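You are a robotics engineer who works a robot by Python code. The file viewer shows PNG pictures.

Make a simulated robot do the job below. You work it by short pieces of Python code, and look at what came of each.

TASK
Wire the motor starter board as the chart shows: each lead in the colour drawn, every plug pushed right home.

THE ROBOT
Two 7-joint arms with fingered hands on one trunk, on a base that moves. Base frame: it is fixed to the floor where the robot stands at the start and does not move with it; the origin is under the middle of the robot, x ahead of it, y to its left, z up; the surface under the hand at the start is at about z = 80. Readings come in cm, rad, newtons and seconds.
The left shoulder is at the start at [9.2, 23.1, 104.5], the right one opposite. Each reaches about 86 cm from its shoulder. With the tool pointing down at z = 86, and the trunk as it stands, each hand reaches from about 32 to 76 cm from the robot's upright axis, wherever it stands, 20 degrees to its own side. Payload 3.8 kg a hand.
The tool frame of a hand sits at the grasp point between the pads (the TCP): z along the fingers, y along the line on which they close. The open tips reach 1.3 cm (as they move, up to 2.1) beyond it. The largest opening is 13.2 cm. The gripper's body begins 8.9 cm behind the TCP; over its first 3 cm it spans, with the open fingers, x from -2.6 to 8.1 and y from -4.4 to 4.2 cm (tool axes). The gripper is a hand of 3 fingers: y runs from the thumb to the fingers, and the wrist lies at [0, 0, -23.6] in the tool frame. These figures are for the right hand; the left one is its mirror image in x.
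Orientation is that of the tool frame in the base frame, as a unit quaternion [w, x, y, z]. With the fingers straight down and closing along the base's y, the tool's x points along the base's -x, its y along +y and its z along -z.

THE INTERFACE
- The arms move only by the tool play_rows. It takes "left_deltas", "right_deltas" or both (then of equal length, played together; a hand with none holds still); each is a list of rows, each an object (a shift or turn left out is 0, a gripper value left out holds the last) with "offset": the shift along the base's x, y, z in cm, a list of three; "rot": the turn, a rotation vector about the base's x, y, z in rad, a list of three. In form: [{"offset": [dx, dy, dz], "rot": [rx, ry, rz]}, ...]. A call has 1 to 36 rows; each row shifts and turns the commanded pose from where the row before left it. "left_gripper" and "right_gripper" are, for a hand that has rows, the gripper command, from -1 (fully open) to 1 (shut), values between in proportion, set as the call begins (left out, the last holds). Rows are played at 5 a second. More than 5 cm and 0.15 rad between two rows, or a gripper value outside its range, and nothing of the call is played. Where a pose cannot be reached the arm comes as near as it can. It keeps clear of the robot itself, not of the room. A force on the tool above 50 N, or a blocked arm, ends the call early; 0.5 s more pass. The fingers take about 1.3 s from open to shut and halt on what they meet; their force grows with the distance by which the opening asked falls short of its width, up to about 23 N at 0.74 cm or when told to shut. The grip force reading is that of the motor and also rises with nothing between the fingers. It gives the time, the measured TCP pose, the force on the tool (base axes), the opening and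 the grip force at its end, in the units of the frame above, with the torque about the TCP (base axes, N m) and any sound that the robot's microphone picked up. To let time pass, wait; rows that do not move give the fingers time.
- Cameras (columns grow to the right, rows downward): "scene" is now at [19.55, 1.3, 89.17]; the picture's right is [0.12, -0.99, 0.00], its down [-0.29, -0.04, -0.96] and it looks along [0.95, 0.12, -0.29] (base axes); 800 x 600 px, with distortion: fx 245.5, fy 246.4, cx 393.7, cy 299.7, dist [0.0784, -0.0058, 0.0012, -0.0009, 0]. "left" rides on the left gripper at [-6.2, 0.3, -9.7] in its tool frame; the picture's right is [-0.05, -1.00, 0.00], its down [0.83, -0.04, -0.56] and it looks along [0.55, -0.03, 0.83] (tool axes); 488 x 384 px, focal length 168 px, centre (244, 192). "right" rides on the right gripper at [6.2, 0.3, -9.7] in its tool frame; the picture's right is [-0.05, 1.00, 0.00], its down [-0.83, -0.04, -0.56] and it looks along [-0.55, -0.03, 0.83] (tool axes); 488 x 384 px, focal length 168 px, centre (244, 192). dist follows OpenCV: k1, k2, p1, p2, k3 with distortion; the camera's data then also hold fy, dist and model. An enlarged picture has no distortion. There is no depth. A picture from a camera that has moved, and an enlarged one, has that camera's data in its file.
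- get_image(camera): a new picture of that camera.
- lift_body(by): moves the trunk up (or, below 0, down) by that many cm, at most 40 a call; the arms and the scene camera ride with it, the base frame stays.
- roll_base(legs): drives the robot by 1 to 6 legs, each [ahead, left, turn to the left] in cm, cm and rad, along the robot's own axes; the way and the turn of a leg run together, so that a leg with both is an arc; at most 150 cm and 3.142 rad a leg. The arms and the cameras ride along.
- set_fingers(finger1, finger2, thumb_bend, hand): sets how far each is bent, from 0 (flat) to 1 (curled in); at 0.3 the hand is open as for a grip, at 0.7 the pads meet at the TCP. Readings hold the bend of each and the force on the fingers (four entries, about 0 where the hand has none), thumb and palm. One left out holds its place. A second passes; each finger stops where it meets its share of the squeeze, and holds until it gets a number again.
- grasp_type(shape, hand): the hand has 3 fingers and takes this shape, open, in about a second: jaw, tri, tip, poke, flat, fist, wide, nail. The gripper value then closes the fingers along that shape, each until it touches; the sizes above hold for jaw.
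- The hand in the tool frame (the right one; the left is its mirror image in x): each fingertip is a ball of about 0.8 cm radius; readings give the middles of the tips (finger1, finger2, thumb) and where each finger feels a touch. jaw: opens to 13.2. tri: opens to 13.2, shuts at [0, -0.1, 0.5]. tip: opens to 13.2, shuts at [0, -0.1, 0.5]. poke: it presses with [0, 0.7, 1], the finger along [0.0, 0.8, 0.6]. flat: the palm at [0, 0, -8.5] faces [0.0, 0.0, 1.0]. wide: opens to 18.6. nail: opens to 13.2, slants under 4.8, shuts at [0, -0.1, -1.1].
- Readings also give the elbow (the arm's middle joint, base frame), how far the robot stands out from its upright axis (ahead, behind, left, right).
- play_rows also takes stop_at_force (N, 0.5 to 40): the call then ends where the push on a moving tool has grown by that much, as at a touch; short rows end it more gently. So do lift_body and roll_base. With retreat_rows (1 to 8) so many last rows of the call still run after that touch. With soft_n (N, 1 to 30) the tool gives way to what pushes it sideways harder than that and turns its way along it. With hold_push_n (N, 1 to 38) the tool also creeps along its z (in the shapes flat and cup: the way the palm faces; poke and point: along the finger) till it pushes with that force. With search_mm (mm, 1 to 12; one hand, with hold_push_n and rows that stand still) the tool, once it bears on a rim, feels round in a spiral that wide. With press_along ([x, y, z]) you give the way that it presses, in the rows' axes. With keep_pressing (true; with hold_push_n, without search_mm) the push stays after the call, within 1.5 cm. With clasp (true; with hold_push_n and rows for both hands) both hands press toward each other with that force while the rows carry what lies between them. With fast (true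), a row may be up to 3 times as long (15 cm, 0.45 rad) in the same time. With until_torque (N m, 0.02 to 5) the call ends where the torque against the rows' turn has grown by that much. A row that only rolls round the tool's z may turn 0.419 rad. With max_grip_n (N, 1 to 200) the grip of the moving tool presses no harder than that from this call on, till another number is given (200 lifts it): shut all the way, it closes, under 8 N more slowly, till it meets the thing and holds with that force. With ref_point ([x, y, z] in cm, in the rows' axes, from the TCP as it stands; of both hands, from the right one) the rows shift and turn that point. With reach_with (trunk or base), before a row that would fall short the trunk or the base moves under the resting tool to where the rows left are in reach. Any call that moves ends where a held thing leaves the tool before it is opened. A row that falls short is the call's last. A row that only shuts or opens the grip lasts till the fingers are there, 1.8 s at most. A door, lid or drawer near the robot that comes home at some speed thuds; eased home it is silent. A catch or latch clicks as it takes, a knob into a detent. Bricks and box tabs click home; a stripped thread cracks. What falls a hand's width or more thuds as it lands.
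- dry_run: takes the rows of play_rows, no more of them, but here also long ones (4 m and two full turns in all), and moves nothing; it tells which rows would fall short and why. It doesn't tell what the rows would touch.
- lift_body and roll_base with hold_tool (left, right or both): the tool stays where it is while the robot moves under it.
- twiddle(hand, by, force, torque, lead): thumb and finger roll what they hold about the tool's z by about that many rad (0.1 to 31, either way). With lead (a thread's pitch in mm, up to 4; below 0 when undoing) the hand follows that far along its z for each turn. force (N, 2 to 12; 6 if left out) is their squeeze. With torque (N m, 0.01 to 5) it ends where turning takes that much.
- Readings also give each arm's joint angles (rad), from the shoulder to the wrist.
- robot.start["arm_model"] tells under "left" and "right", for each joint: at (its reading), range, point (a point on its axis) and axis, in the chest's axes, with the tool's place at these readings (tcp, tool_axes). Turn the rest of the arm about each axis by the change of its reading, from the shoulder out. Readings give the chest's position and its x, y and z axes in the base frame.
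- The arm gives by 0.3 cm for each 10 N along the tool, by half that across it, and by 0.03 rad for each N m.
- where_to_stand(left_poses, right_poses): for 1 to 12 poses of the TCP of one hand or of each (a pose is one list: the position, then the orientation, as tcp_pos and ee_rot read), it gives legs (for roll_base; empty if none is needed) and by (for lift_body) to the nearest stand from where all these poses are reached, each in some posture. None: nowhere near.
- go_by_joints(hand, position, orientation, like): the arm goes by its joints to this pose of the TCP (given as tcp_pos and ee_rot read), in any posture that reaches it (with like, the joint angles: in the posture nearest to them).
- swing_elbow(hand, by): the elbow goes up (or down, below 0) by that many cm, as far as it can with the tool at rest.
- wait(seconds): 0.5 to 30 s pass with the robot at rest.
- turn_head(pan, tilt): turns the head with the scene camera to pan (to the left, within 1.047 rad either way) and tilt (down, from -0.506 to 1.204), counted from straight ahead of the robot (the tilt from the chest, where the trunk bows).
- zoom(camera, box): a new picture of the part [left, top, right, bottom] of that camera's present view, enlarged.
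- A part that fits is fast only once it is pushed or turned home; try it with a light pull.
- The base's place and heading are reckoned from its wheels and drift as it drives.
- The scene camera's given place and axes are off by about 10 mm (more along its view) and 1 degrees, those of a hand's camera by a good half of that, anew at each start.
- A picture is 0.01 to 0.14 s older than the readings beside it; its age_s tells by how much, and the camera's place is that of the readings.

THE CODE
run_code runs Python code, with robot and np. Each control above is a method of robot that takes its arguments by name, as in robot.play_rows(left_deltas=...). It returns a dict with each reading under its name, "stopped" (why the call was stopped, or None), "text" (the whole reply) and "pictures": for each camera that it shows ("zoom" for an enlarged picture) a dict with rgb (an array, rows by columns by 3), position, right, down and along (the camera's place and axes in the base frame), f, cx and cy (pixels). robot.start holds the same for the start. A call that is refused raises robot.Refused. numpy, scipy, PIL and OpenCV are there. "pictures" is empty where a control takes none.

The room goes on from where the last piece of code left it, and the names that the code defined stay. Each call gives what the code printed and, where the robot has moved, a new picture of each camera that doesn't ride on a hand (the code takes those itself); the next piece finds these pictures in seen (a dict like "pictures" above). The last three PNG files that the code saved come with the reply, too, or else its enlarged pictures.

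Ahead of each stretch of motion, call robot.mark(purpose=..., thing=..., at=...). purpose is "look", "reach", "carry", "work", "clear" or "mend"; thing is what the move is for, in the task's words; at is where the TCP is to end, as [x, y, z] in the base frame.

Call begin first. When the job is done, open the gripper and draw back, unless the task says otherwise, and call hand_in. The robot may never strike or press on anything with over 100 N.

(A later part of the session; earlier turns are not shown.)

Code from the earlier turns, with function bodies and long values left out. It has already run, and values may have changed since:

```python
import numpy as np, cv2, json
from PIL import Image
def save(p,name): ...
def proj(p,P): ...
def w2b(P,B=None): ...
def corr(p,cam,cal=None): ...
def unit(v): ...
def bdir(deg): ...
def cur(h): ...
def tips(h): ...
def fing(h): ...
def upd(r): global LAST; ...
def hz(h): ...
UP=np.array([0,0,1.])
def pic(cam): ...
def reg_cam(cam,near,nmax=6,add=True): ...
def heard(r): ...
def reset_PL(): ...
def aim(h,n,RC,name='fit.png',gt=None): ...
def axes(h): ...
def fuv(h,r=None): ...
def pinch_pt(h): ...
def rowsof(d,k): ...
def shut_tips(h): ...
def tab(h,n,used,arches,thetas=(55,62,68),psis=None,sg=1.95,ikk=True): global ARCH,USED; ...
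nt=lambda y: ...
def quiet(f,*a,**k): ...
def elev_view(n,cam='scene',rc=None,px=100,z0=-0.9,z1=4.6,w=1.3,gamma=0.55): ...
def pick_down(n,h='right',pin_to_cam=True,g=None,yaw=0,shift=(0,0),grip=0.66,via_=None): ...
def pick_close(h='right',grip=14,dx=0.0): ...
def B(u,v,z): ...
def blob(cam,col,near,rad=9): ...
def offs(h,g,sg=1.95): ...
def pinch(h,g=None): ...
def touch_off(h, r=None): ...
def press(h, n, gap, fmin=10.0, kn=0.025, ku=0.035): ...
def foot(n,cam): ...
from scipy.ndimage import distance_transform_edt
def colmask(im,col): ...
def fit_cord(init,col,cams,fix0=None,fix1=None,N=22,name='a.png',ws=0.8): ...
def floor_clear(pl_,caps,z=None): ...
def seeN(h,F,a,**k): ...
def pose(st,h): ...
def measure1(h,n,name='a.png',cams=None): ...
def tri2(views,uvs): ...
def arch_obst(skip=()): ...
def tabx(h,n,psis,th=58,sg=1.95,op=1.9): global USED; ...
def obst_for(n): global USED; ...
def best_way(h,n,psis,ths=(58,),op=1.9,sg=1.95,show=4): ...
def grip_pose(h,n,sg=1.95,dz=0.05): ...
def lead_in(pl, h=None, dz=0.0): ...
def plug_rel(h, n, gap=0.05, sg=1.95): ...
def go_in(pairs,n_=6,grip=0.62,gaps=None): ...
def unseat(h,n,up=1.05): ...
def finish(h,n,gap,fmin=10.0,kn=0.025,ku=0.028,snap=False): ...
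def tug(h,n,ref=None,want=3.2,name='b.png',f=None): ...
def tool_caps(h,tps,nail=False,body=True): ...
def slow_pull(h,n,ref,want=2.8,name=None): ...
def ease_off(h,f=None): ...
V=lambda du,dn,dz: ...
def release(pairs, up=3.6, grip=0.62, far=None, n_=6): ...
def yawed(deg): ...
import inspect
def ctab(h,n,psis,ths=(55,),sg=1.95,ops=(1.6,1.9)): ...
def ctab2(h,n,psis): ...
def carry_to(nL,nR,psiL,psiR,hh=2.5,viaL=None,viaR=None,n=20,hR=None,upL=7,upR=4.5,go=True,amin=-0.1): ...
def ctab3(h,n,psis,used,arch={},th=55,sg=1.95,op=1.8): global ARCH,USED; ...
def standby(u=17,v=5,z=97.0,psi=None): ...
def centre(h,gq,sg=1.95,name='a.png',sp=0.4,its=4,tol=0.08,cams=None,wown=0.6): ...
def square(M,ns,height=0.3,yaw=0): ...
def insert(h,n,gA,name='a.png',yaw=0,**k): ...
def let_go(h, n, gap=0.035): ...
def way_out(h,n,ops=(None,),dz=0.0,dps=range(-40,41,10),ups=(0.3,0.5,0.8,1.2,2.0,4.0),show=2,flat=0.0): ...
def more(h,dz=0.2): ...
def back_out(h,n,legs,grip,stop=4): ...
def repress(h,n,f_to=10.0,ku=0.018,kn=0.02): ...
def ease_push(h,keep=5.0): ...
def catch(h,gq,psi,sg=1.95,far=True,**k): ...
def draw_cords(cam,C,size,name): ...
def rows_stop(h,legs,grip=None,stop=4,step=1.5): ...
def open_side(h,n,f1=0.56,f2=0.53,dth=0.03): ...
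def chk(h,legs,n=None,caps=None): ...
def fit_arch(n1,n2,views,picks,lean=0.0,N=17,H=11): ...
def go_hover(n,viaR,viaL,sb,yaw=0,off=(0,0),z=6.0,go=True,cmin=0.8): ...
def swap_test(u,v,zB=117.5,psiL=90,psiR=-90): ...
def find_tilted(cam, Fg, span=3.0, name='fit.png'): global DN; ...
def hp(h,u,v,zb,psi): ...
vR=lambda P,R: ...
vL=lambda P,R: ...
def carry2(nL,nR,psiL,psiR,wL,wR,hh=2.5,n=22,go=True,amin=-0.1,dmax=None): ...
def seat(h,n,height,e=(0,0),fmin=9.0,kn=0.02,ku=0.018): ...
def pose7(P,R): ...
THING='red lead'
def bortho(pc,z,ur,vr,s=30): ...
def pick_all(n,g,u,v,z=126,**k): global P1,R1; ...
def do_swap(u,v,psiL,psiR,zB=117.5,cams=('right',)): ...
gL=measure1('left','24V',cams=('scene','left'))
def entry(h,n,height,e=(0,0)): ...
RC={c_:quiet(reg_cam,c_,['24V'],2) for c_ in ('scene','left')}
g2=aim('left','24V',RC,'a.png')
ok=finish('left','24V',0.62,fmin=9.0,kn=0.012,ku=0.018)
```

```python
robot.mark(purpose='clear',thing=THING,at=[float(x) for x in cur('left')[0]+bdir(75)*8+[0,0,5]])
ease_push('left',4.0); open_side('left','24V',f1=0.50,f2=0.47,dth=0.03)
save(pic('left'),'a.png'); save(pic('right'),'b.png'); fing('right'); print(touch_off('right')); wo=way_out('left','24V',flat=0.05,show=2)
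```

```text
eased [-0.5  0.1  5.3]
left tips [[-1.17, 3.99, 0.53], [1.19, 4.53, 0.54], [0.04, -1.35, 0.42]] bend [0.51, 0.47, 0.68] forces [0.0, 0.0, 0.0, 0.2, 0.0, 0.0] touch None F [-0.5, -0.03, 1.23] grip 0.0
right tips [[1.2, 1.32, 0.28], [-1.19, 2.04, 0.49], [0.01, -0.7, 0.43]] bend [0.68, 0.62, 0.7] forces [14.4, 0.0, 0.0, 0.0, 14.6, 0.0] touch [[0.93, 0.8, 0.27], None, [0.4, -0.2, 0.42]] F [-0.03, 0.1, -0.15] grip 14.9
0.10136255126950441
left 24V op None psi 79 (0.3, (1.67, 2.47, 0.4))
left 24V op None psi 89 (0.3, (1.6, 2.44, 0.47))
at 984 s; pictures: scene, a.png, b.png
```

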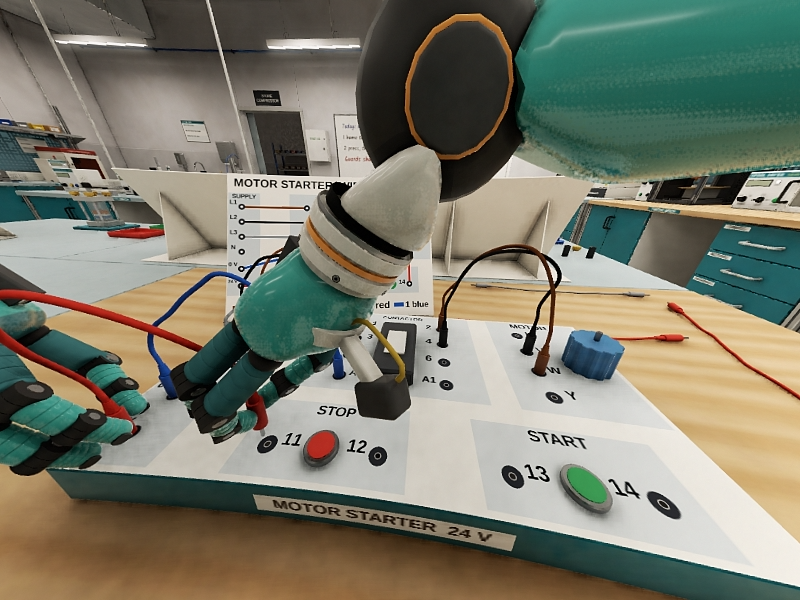

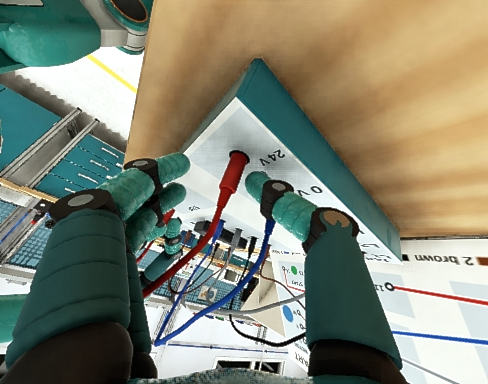

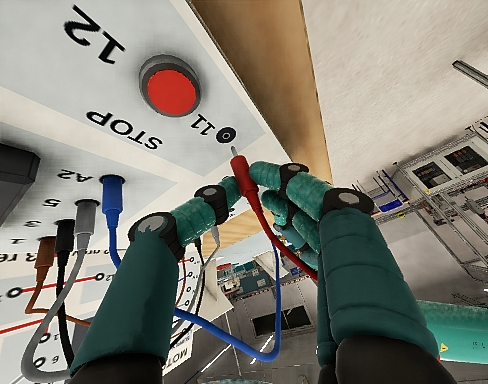

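```python
legs=[unit(bdir(85)+UP*0.35)*2.5,unit(bdir(75)+UP*0.3)*6.5]
ok=rows_stop('left',legs,step=2.0); save(pic('left'),'c.png')
exec(inspect.getsource(aim).replace("rc['n']<2","rc['n']<(1 if cam==h else 2)"))
gA=measure1('right','11'); print({c:v['n'] for c,v in gA['RC'].items()})
```

```text
left moved [0.  8.5 2.9]  [] [-0.4, 0.3, 0.5] None
right 11 tip-hole [-0.11  0.09  1.2 ] tilt 1.3 [0.011 0.021] ['scene', 'right'] [(25, 0.004), (28, 0.006)] True tool [ 1.58 -0.22  1.74] [ 0.475 -0.285  0.832]
{'scene': 4, 'right': 1, 'left': 0}
at 988 s; pictures: scene, c.png, a.png
```

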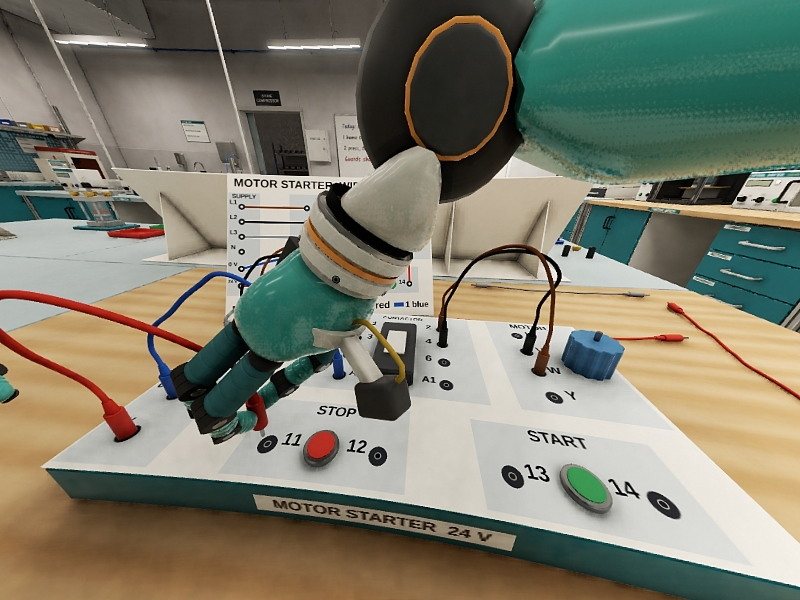

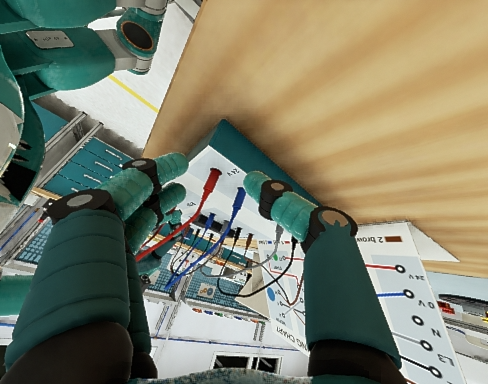

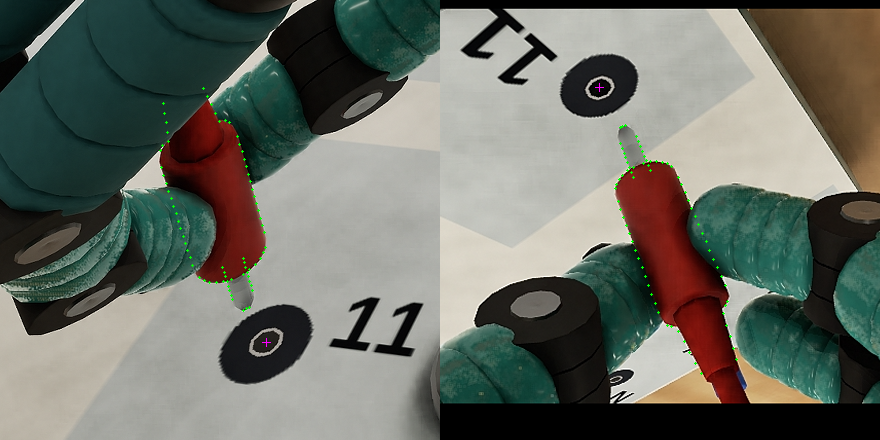

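```python
import inspect
robot.mark(purpose='work',thing='red lead plug into socket 11',at=[float(x) for x in cur('right')[0]+[0,0,-2.5]])
ok,g2=insert('right','11',gA)
print(ok)
```

```text
right 11 tip-hole [0.03 0.03 0.24] tilt 0.1 [-0.001  0.002] ['scene', 'right'] [(24, 0.004), (29, 0.006)] True tool [ 1.57 -0.22  1.76] [ 0.475 -0.285  0.832]
right 11 entry pinch moved [0.02 0.04] gap~ 0.6 F [-0.1 -0.3  3.4]  [] [14.6, 15.1] off 0.01
right 11 push pinch moved [0.03 0.03] gap~ -0.15 F [-0.1 -0.4  9.4]  ['heard: snap'] [15.0, 15.2] off 0.01
right 11 more pinch moved [-0.02  0.22] gap~ -0.18 F [1.3 0.4 9.8]  [] [15.1, 14.5] off 0.17
True
at 995 s; pictures: scene, a.png
```

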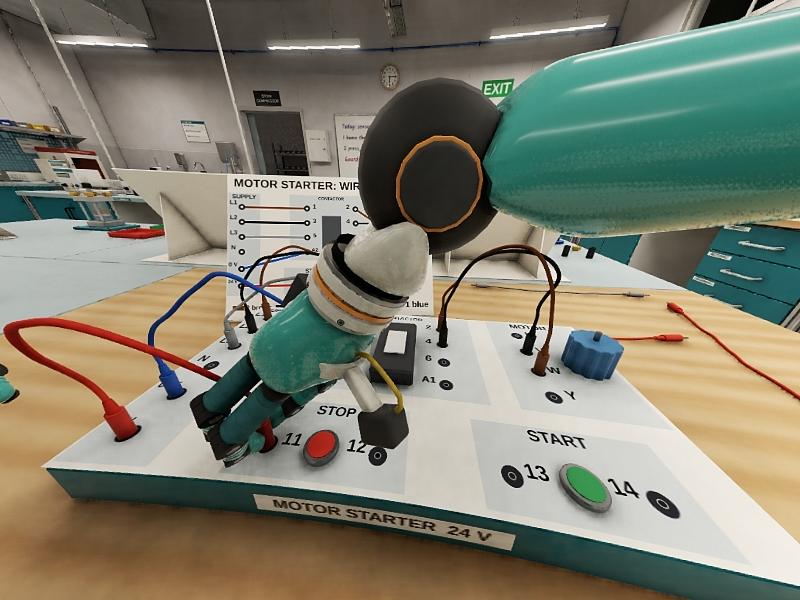

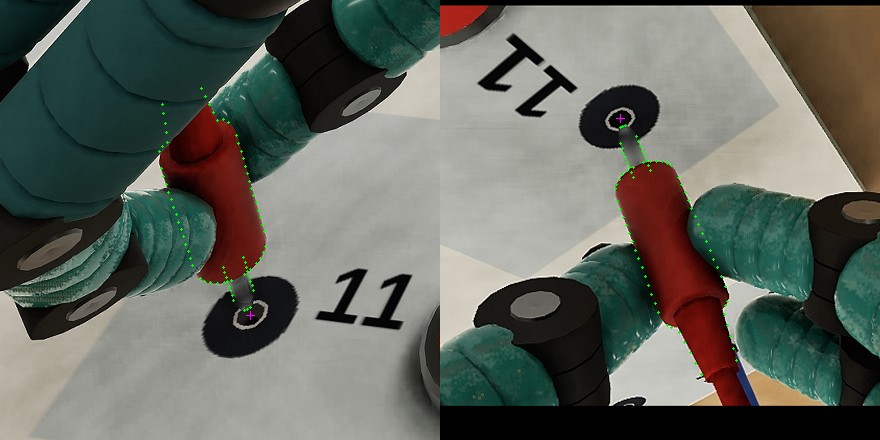

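```python
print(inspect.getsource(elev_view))
a=elev_view('11','scene',gamma=0.45); b=elev_view('11','right',gamma=0.45)
print(type(a))
```

```text
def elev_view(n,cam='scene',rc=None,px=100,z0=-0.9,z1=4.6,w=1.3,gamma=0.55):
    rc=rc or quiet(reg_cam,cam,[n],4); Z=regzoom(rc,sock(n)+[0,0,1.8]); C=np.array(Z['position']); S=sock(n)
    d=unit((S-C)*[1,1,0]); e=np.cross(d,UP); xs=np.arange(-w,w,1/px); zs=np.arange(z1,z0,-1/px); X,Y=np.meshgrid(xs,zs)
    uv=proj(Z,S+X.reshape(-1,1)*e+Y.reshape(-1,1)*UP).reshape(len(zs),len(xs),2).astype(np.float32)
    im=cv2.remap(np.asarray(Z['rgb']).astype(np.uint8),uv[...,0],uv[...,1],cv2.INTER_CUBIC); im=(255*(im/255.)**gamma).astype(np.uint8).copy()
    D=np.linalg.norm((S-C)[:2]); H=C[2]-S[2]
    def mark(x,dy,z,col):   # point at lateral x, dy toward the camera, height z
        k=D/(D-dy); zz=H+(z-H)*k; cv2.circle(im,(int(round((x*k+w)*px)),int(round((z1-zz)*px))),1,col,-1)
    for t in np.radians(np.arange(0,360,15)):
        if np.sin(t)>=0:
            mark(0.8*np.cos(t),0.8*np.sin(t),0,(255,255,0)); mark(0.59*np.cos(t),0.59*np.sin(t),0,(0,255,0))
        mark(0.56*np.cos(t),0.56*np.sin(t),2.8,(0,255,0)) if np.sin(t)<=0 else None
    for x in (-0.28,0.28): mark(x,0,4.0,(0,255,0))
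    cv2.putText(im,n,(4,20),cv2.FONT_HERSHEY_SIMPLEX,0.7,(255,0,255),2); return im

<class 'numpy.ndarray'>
at 995 s; pictures: 4022_zoom.png, 4023_zoom.png, 4024_zoom.png
```

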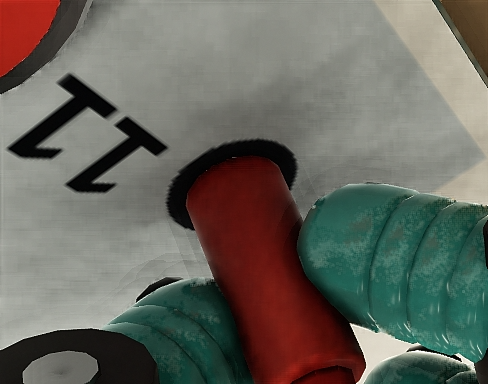

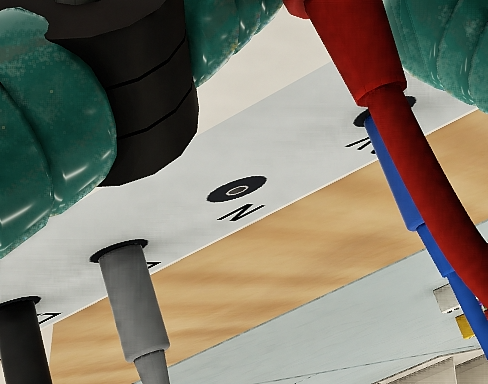

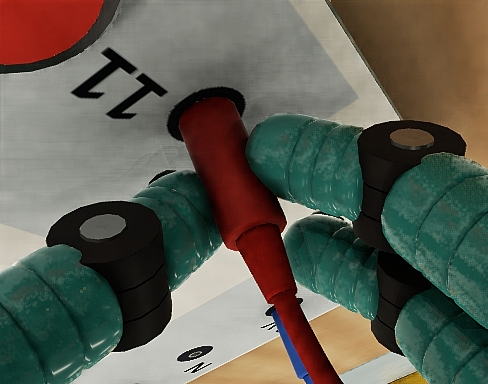

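```python
from PIL import Image
Image.fromarray(np.hstack([a,b])).resize((1040,1100)).save('a.png')
```

```text
at 995 s; pictures: a.png
```

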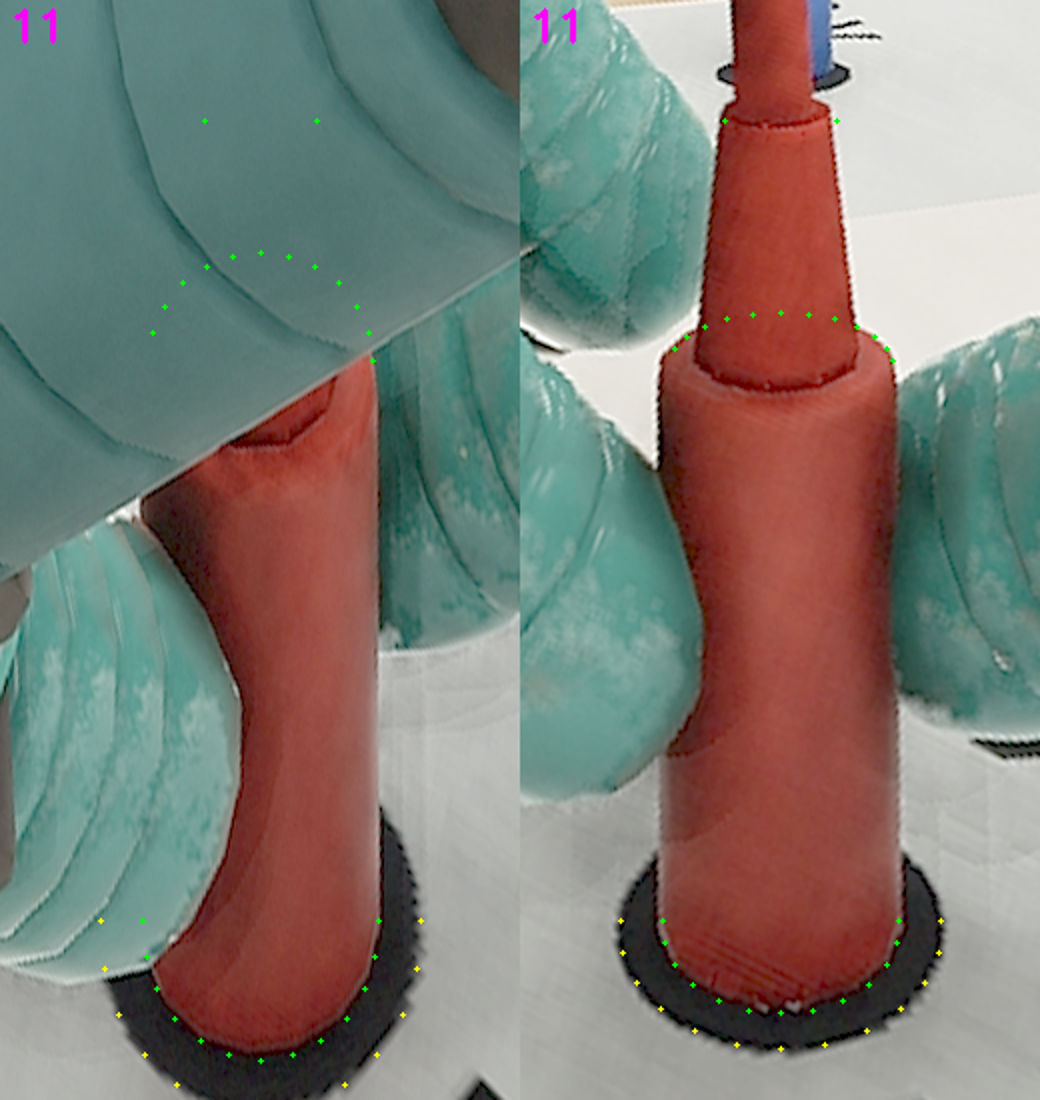

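```python
robot.mark(purpose='clear',thing='red lead plug in socket 11',at=[float(x) for x in cur('right')[0]+bdir(-87)*7+[0,0,4]])
ease_push('right',4.0); open_side('right','11',f1=0.50,f2=0.47)
res=way_out('right','11',flat=0.05,show=4)
p=robot.get_image(camera='right')['pictures']['right']; q=robot.get_image(camera='left')['pictures']['left']
Image.fromarray(np.hstack([p['rgb'],q['rgb']]).astype(np.uint8)).resize((1464,576)).save('a.png')
```

```text
eased [2.1 0.4 4.5]
right tips [[1.18, 4.05, 0.44], [-1.23, 4.65, 0.45], [0.02, -0.82, 0.41]] bend [0.5, 0.47, 0.7] forces [0.0, 0.0, 0.1, 0.0, 0.0, 0.0] touch None F [-0.61, 0.04, 1.41] grip 0.0
right 11 op None psi -108 (0.5, (1.98, 3.14, 0.45))
right 11 op None psi -98 (0.3, (1.27, 3.26, 0.4))
right 11 op None psi -108 (0.8, (2.28, 3.07, 0.42))
right 11 op None psi -118 (0.8, (2.38, 2.86, 0.48))
at 996 s; pictures: scene, a.png
```

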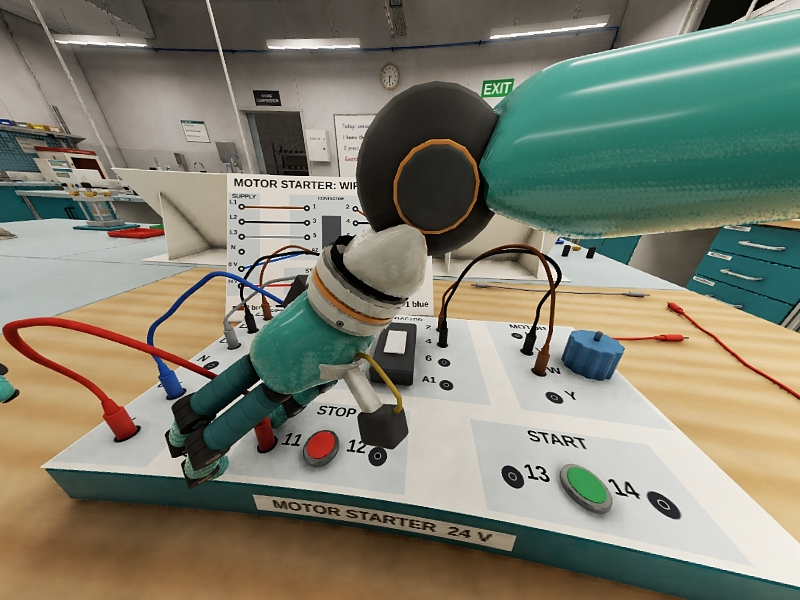

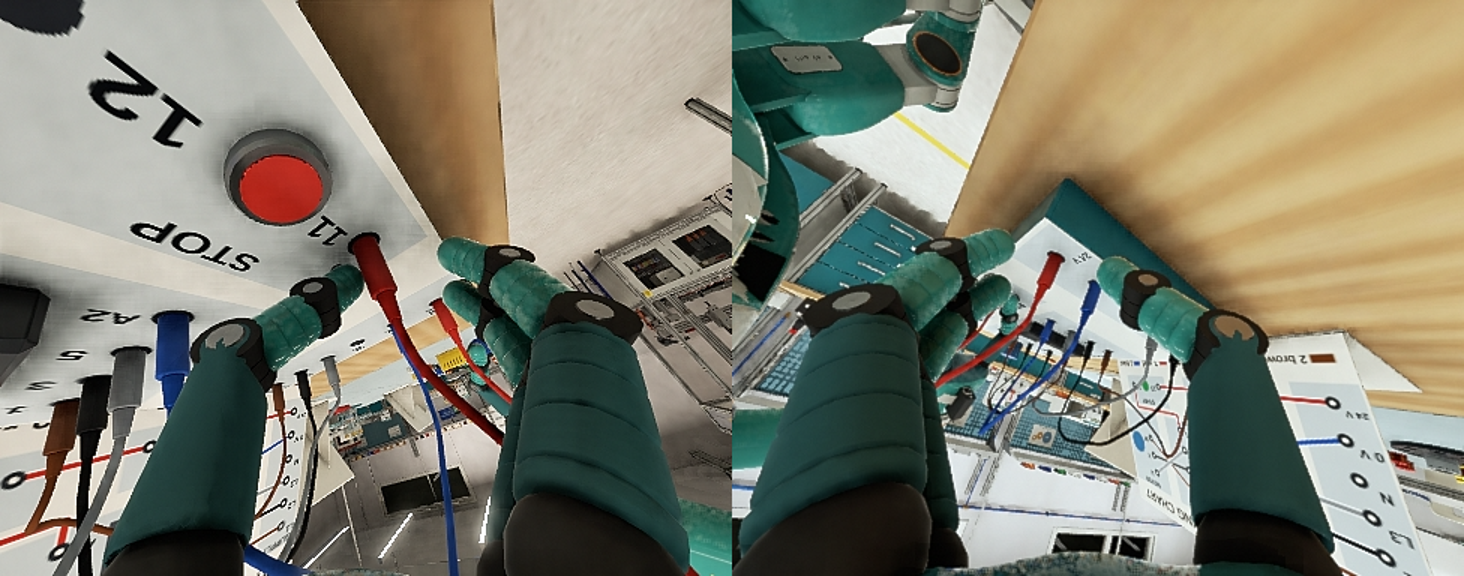

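```python
print([np.round(w2b(t),1) for t in tips('right')] if True else '')
```

```text
[array([32.4, -3. ,  2.2]), array([34.3, -2.2,  3.5]), array([30.9,  1.7,  1.4])]
at 996 s; pictures: none, as the robot has not moved
```

```python
ZZ=[corr(pic(c),c) for c in ('scene','right','left')]
def grid(im,k,step=20,box=None):
    im=np.asarray(im).astype(np.uint8); x0,y0,x1,y1=box or (0,0,im.shape[1],im.shape[0]); im=cv2.resize(im[y0:y1,x0:x1],None,fx=k,fy=k,interpolation=cv2.INTER_CUBIC).copy()
    for x in range((x0//step+1)*step,x1,step): cv2.line(im,(int((x-x0)*k),0),(int((x-x0)*k),8),(255,255,0),1); cv2.putText(im,str(x),(int((x-x0)*k)-12,20),0,0.35,(255,255,0),1)
    for y in range((y0//step+1)*step,y1,step): cv2.line(im,(0,int((y-y0)*k)),(8,int((y-y0)*k)),(255,255,0),1); cv2.putText(im,str(y),(10,int((y-y0)*k)+4),0,0.35,(255,255,0),1)
    return im
def redpts(p,box,step=6):
    im=np.asarray(p['rgb']).astype(np.uint8); m=colmask(im,'red'); x0,y0,x1,y1=box; mm=np.zeros_like(m); mm[y0:y1,x0:x1]=m[y0:y1,x0:x1]
    D=distance_transform_edt(mm); from scipy.ndimage import maximum_filter
    ys,xs=np.nonzero((D>=1)&(D>=maximum_filter(D,3)-0.3)); pts=[]
    for x,y in zip(xs,ys):
        if all((x-a)**2+(y-b)**2>step**2 for a,b in pts): pts.append((int(x),int(y)))
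    return pts
p0=redpts(ZZ[0],(0,300,235,400),12); p1=redpts(ZZ[1],(255,225,345,310),10); p2=redpts(ZZ[2],(130,205,205,270),8)
print(p0,p1,p2)
Y=fit_arch('11','24V',ZZ,[p0,p1,p2],lean=-0.7)
ims=[]
for p in ZZ:
    im=np.asarray(p['rgb']).astype(np.uint8); k=600/im.shape[0]; im=cv2.resize(im,None,fx=k,fy=k).copy()
    for q in proj(p,Y)*k: cv2.circle(im,(int(q[0]),int(q[1])),3,(255,255,0),-1)
    ims.append(im)
Image.fromarray(np.hstack([ims[0][:,:400],ims[1][:,200:],ims[2][:,:500]])).save('a.png')
```

```text
[(38, 321), (51, 321), (23, 323), (63, 323), (77, 326), (89, 329), (10, 330), (102, 333), (114, 337), (15, 341), (126, 341), (138, 345), (25, 349), (150, 349), (162, 354), (35, 356), (174, 359), (47, 363), (186, 364), (58, 368), (198, 369), (69, 373), (210, 373), (80, 379), (91, 386), (100, 394)] [(301, 225), (271, 228), (308, 233), (276, 237), (329, 239), (300, 241), (314, 243), (283, 246), (322, 251), (291, 255), (330, 258), (300, 263), (338, 265), (309, 272), (317, 279), (325, 286), (285, 289), (332, 294)] [(200, 205), (197, 213), (191, 219), (164, 220), (183, 225), (157, 226), (175, 231), (168, 236), (161, 241), (154, 245), (146, 248), (139, 253)]
code295:8: RuntimeWarning: invalid value encountered in divide
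  uv=proj(p,Y); Q=np.array(pk,float); a,b=uv[:-1],uv[1:]; ab=b-a; s=np.clip(((Q[:,None]-a)*ab).sum(2)/(ab*ab).sum(1),0,1); D=np.linalg.norm(Q[:,None]-(a+s[...,None]*ab),axis=2).min(1)
cost 334.3
[[31.0, 0.0, 4.0], [30.4, -0.2, 5.7], [30.0, -0.9, 7.3], [30.1, -1.7, 9.0], [30.8, -2.0, 10.6], [32.3, -1.3, 11.2], [32.9, -0.0, 9.7], [33.6, 1.1, 8.2], [35.5, 0.7, 7.5], [37.4, 0.4, 8.8], [39.1, 0.0, 10.2], [40.9, -0.4, 11.6], [42.9, -1.0, 12.5], [44.5, -1.6, 11.5], [44.4, -1.2, 9.0], [44.1, -0.4, 6.6], [44.0, 0.0, 4.0]]
at 996 s; pictures: a.png
```

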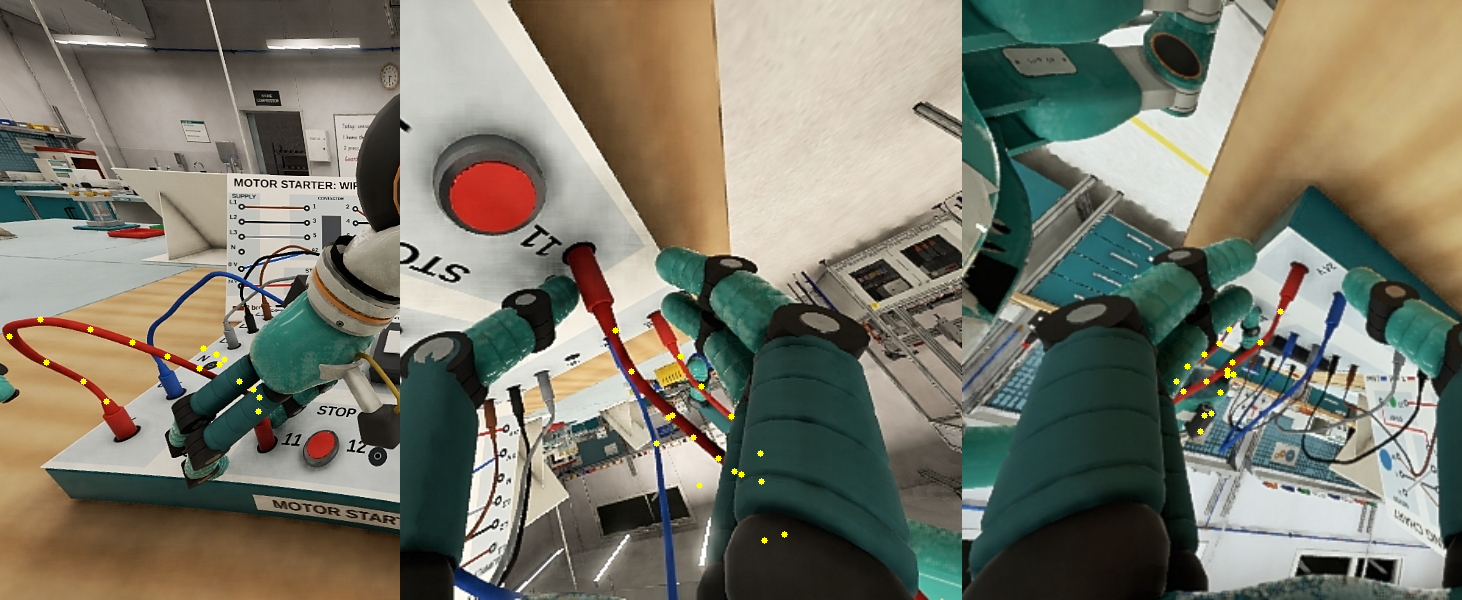

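```python
d=unit(bdir(-103)+UP*0.45)
legs=[d*8]
chk('right',legs,'11')
rows_stop('right',legs)
p=robot.get_image(camera='right')['pictures']['right']; q=robot.get_image(camera='left')['pictures']['left']
Image.fromarray(np.hstack([p['rgb'],q['rgb']]).astype(np.uint8)).resize((1464,576)).save('a.png')
```

```text
(1.76, {'row': np.float64(0.4), 'cap': 10, 'ob': 12}) (3.23, {'row': np.float64(0.0), 'cap': 13, 'ob': 18}) 0.25
right moved [ 0.3 -7.1  3.2]  [] [0.4, 0.5, -0.2] None
at 1000 s; pictures: scene, a.png
```

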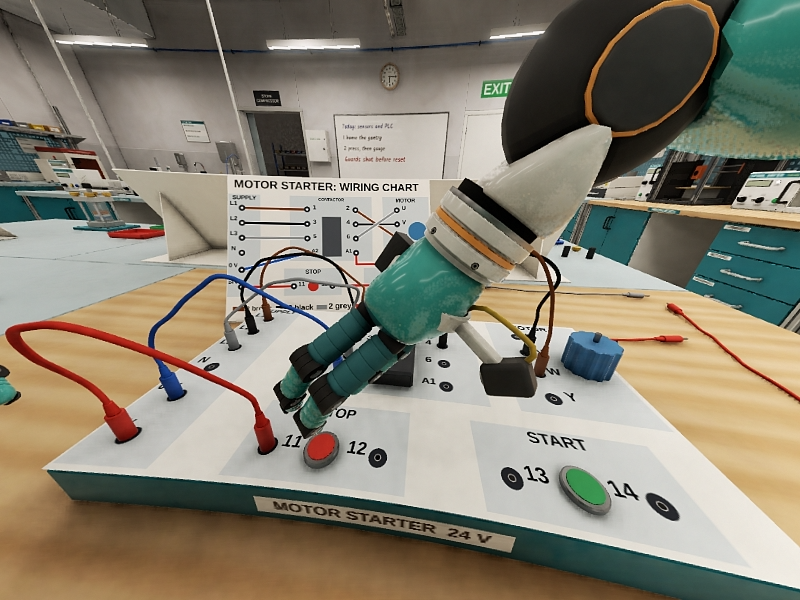

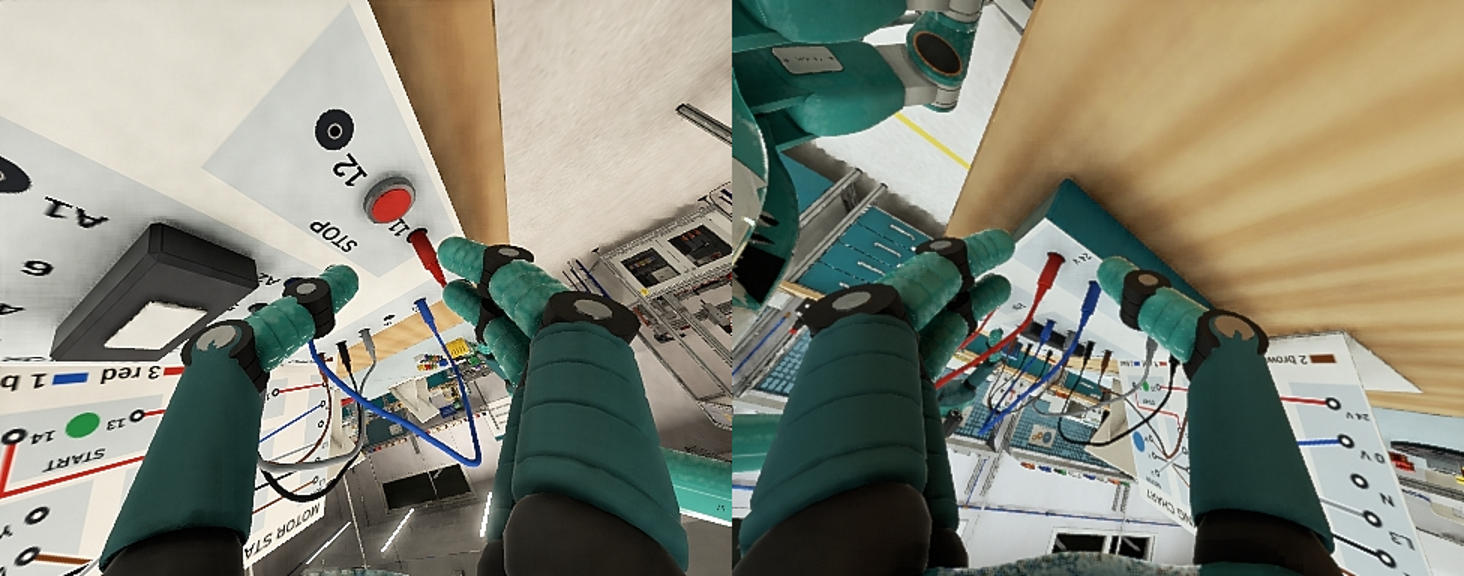

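```python
ZZ2=[corr(pic('scene'),'scene'),ZZ[1],ZZ[2]]
p0=redpts(ZZ2[0],(0,300,275,408),12)
p1=[(271,228),(276,237),(283,246),(291,255),(300,263),(309,272),(317,279),(325,286),(332,294),(301,225),(308,233),(314,243),(322,251),(330,258),(338,265)]
p2=[(200,205),(197,213),(191,219),(183,225),(175,231),(168,236),(161,241),(154,245),(146,248),(139,253)]
Y=fit_arch('11','24V',ZZ2,[p0,p1,p2],lean=-1.0,H=10)
ims=[]
for p in ZZ2:
    im=np.asarray(p['rgb']).astype(np.uint8); k=600/im.shape[0]; im=cv2.resize(im,None,fx=k,fy=k).copy()
    for q in proj(p,Y)*k: cv2.circle(im,(int(q[0]),int(q[1])),3,(255,255,0),-1)
    ims.append(im)
Image.fromarray(np.hstack([ims[0][:,:400],ims[1][:,200:],ims[2][:,:500]])).save('a.png')
```

```text
cost 430.7
[[31.0, 0.0, 4.0], [31.4, 0.1, 5.9], [32.0, -0.7, 7.7], [32.4, -1.5, 9.5], [32.0, -1.0, 11.4], [31.5, 0.5, 12.6], [30.8, 2.3, 12.8], [31.9, 1.2, 11.3], [33.2, -0.0, 9.9], [35.3, -0.5, 9.2], [37.4, -0.7, 10.5], [39.5, -0.9, 11.8], [41.7, -1.4, 12.8], [43.6, -2.0, 11.8], [43.7, -1.5, 9.2], [43.8, -0.4, 6.7], [44.0, 0.0, 4.0]]
at 1000 s; pictures: a.png
```

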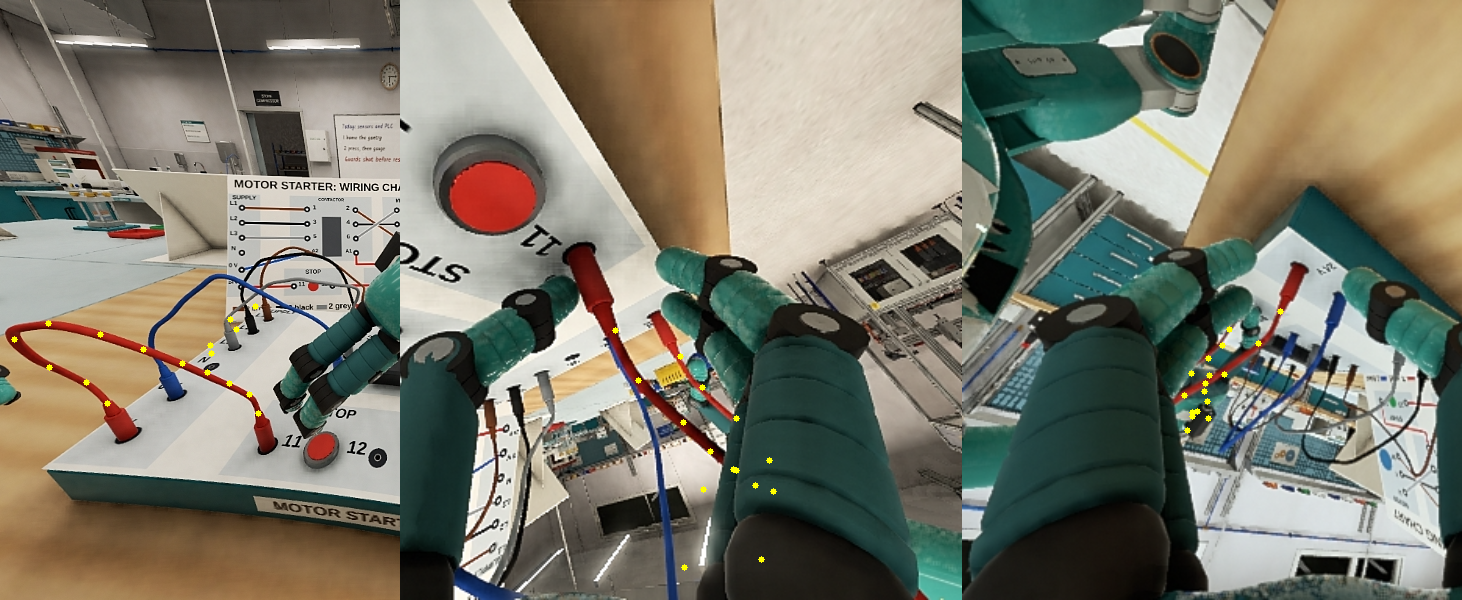

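```python
src=inspect.getsource(fit_arch).replace('def fit_arch(n1,n2,views,picks,lean=0.0,N=17,H=11)','def fit_arch2(n1,n2,views,picks,lean=0.0,N=17,H=11)').replace('(L-29/(N-1))/0.1','(L-L.mean())/0.1,[(L.sum()-27)/3]').replace("print('cost',round(f.cost,1))","print('cost',round(f.cost,1),'len',np.linalg.norm(np.diff(Y,axis=0),axis=1).sum().round(1))")
exec(src)
for lean,H in ((-0.4,9),(-1.0,8),(-1.3,10)):
    Y=fit_arch2('11','24V',ZZ2,[p0,p1,p2],lean=lean,H=H)
```

```text
<string>:7: RuntimeWarning: invalid value encountered in divide
cost 169.3 len 42.5
[[31.0, 0.0, 4.0], [32.9, 0.7, 5.7], [35.1, 0.7, 7.1], [36.0, -0.3, 9.3], [34.9, -1.8, 11.2], [32.8, -1.8, 12.7], [30.7, -0.4, 13.6], [29.9, 1.9, 13.5], [31.9, 1.4, 12.1], [34.1, 0.1, 11.2], [36.5, -1.2, 11.1], [38.9, -1.4, 12.2], [41.5, -1.6, 13.0], [43.9, -1.9, 12.1], [44.3, -1.4, 9.4], [44.0, -0.4, 6.8], [44.0, 0.0, 4.0]]
Traceback (most recent call last):
  File "code339", line 4, in <module>
    Y=fit_arch2('11','24V',ZZ2,[p0,p1,p2],lean=lean,H=H)
ValueError: array must not contain infs or NaNs
at 1000 s; pictures: none, as the robot has not moved
```

```python
print(p0)
p0=[q for q in p0 if not (q[0]>200 and q[1]<340)]
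for lean,H in ((-0.3,9),(-0.7,9)):
    try: Y=fit_arch2('11','24V',ZZ2,[p0,p1,p2],lean=lean,H=H)
    except Exception as e: print(e)
ims=[]
for p in ZZ2:
    im=np.asarray(p['rgb']).astype(np.uint8); k=600/im.shape[0]; im=cv2.resize(im,None,fx=k,fy=k).copy()
    for q in proj(p,Y)*k: cv2.circle(im,(int(q[0]),int(q[1])),3,(255,255,0),-1)
    ims.append(im)
Image.fromarray(np.hstack([ims[0][:,:400],ims[1][:,200:],ims[2][:,:500]])).save('a.png')
```

```text
[(263, 300), (241, 310), (46, 324), (58, 325), (30, 326), (71, 327), (18, 328), (84, 330), (97, 334), (109, 338), (15, 340), (121, 341), (133, 346), (24, 349), (145, 350), (159, 355), (34, 357), (171, 360), (46, 364), (184, 365), (57, 369), (195, 370), (68, 374), (206, 375), (80, 380), (217, 380), (228, 385), (91, 387), (239, 390), (100, 395), (250, 397), (108, 404)]
cost 239.5 len 43.2
[[31.0, 0.0, 4.0], [32.7, 0.4, 6.1], [34.7, 0.0, 8.0], [35.6, -1.1, 10.4], [36.1, -2.5, 12.8], [36.3, -4.2, 15.0], [35.1, -6.5, 14.8], [34.2, -8.4, 13.2], [34.3, -8.9, 10.7], [35.3, -7.9, 8.4], [36.8, -6.1, 7.2], [38.6, -4.1, 6.9], [40.6, -2.4, 7.2], [42.9, -1.2, 8.1], [45.0, -1.1, 9.4], [44.3, -0.4, 6.8], [44.0, 0.0, 4.0]]
cost 29.8 len 26.4
[[31.0, 0.0, 4.0], [31.5, 0.2, 5.5], [32.5, -0.0, 6.8], [33.5, -0.4, 8.0], [34.3, -0.9, 9.4], [35.0, -1.5, 10.7], [35.8, -2.1, 12.0], [36.9, -2.5, 13.1], [38.4, -2.7, 13.7], [40.1, -2.8, 13.7], [41.6, -2.9, 13.1], [42.3, -2.5, 11.6], [42.6, -2.1, 10.1], [43.1, -1.3, 8.7], [43.7, -0.6, 7.2], [44.0, -0.1, 5.7], [44.0, 0.0, 4.0]]
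at 1000 s; pictures: a.png
```

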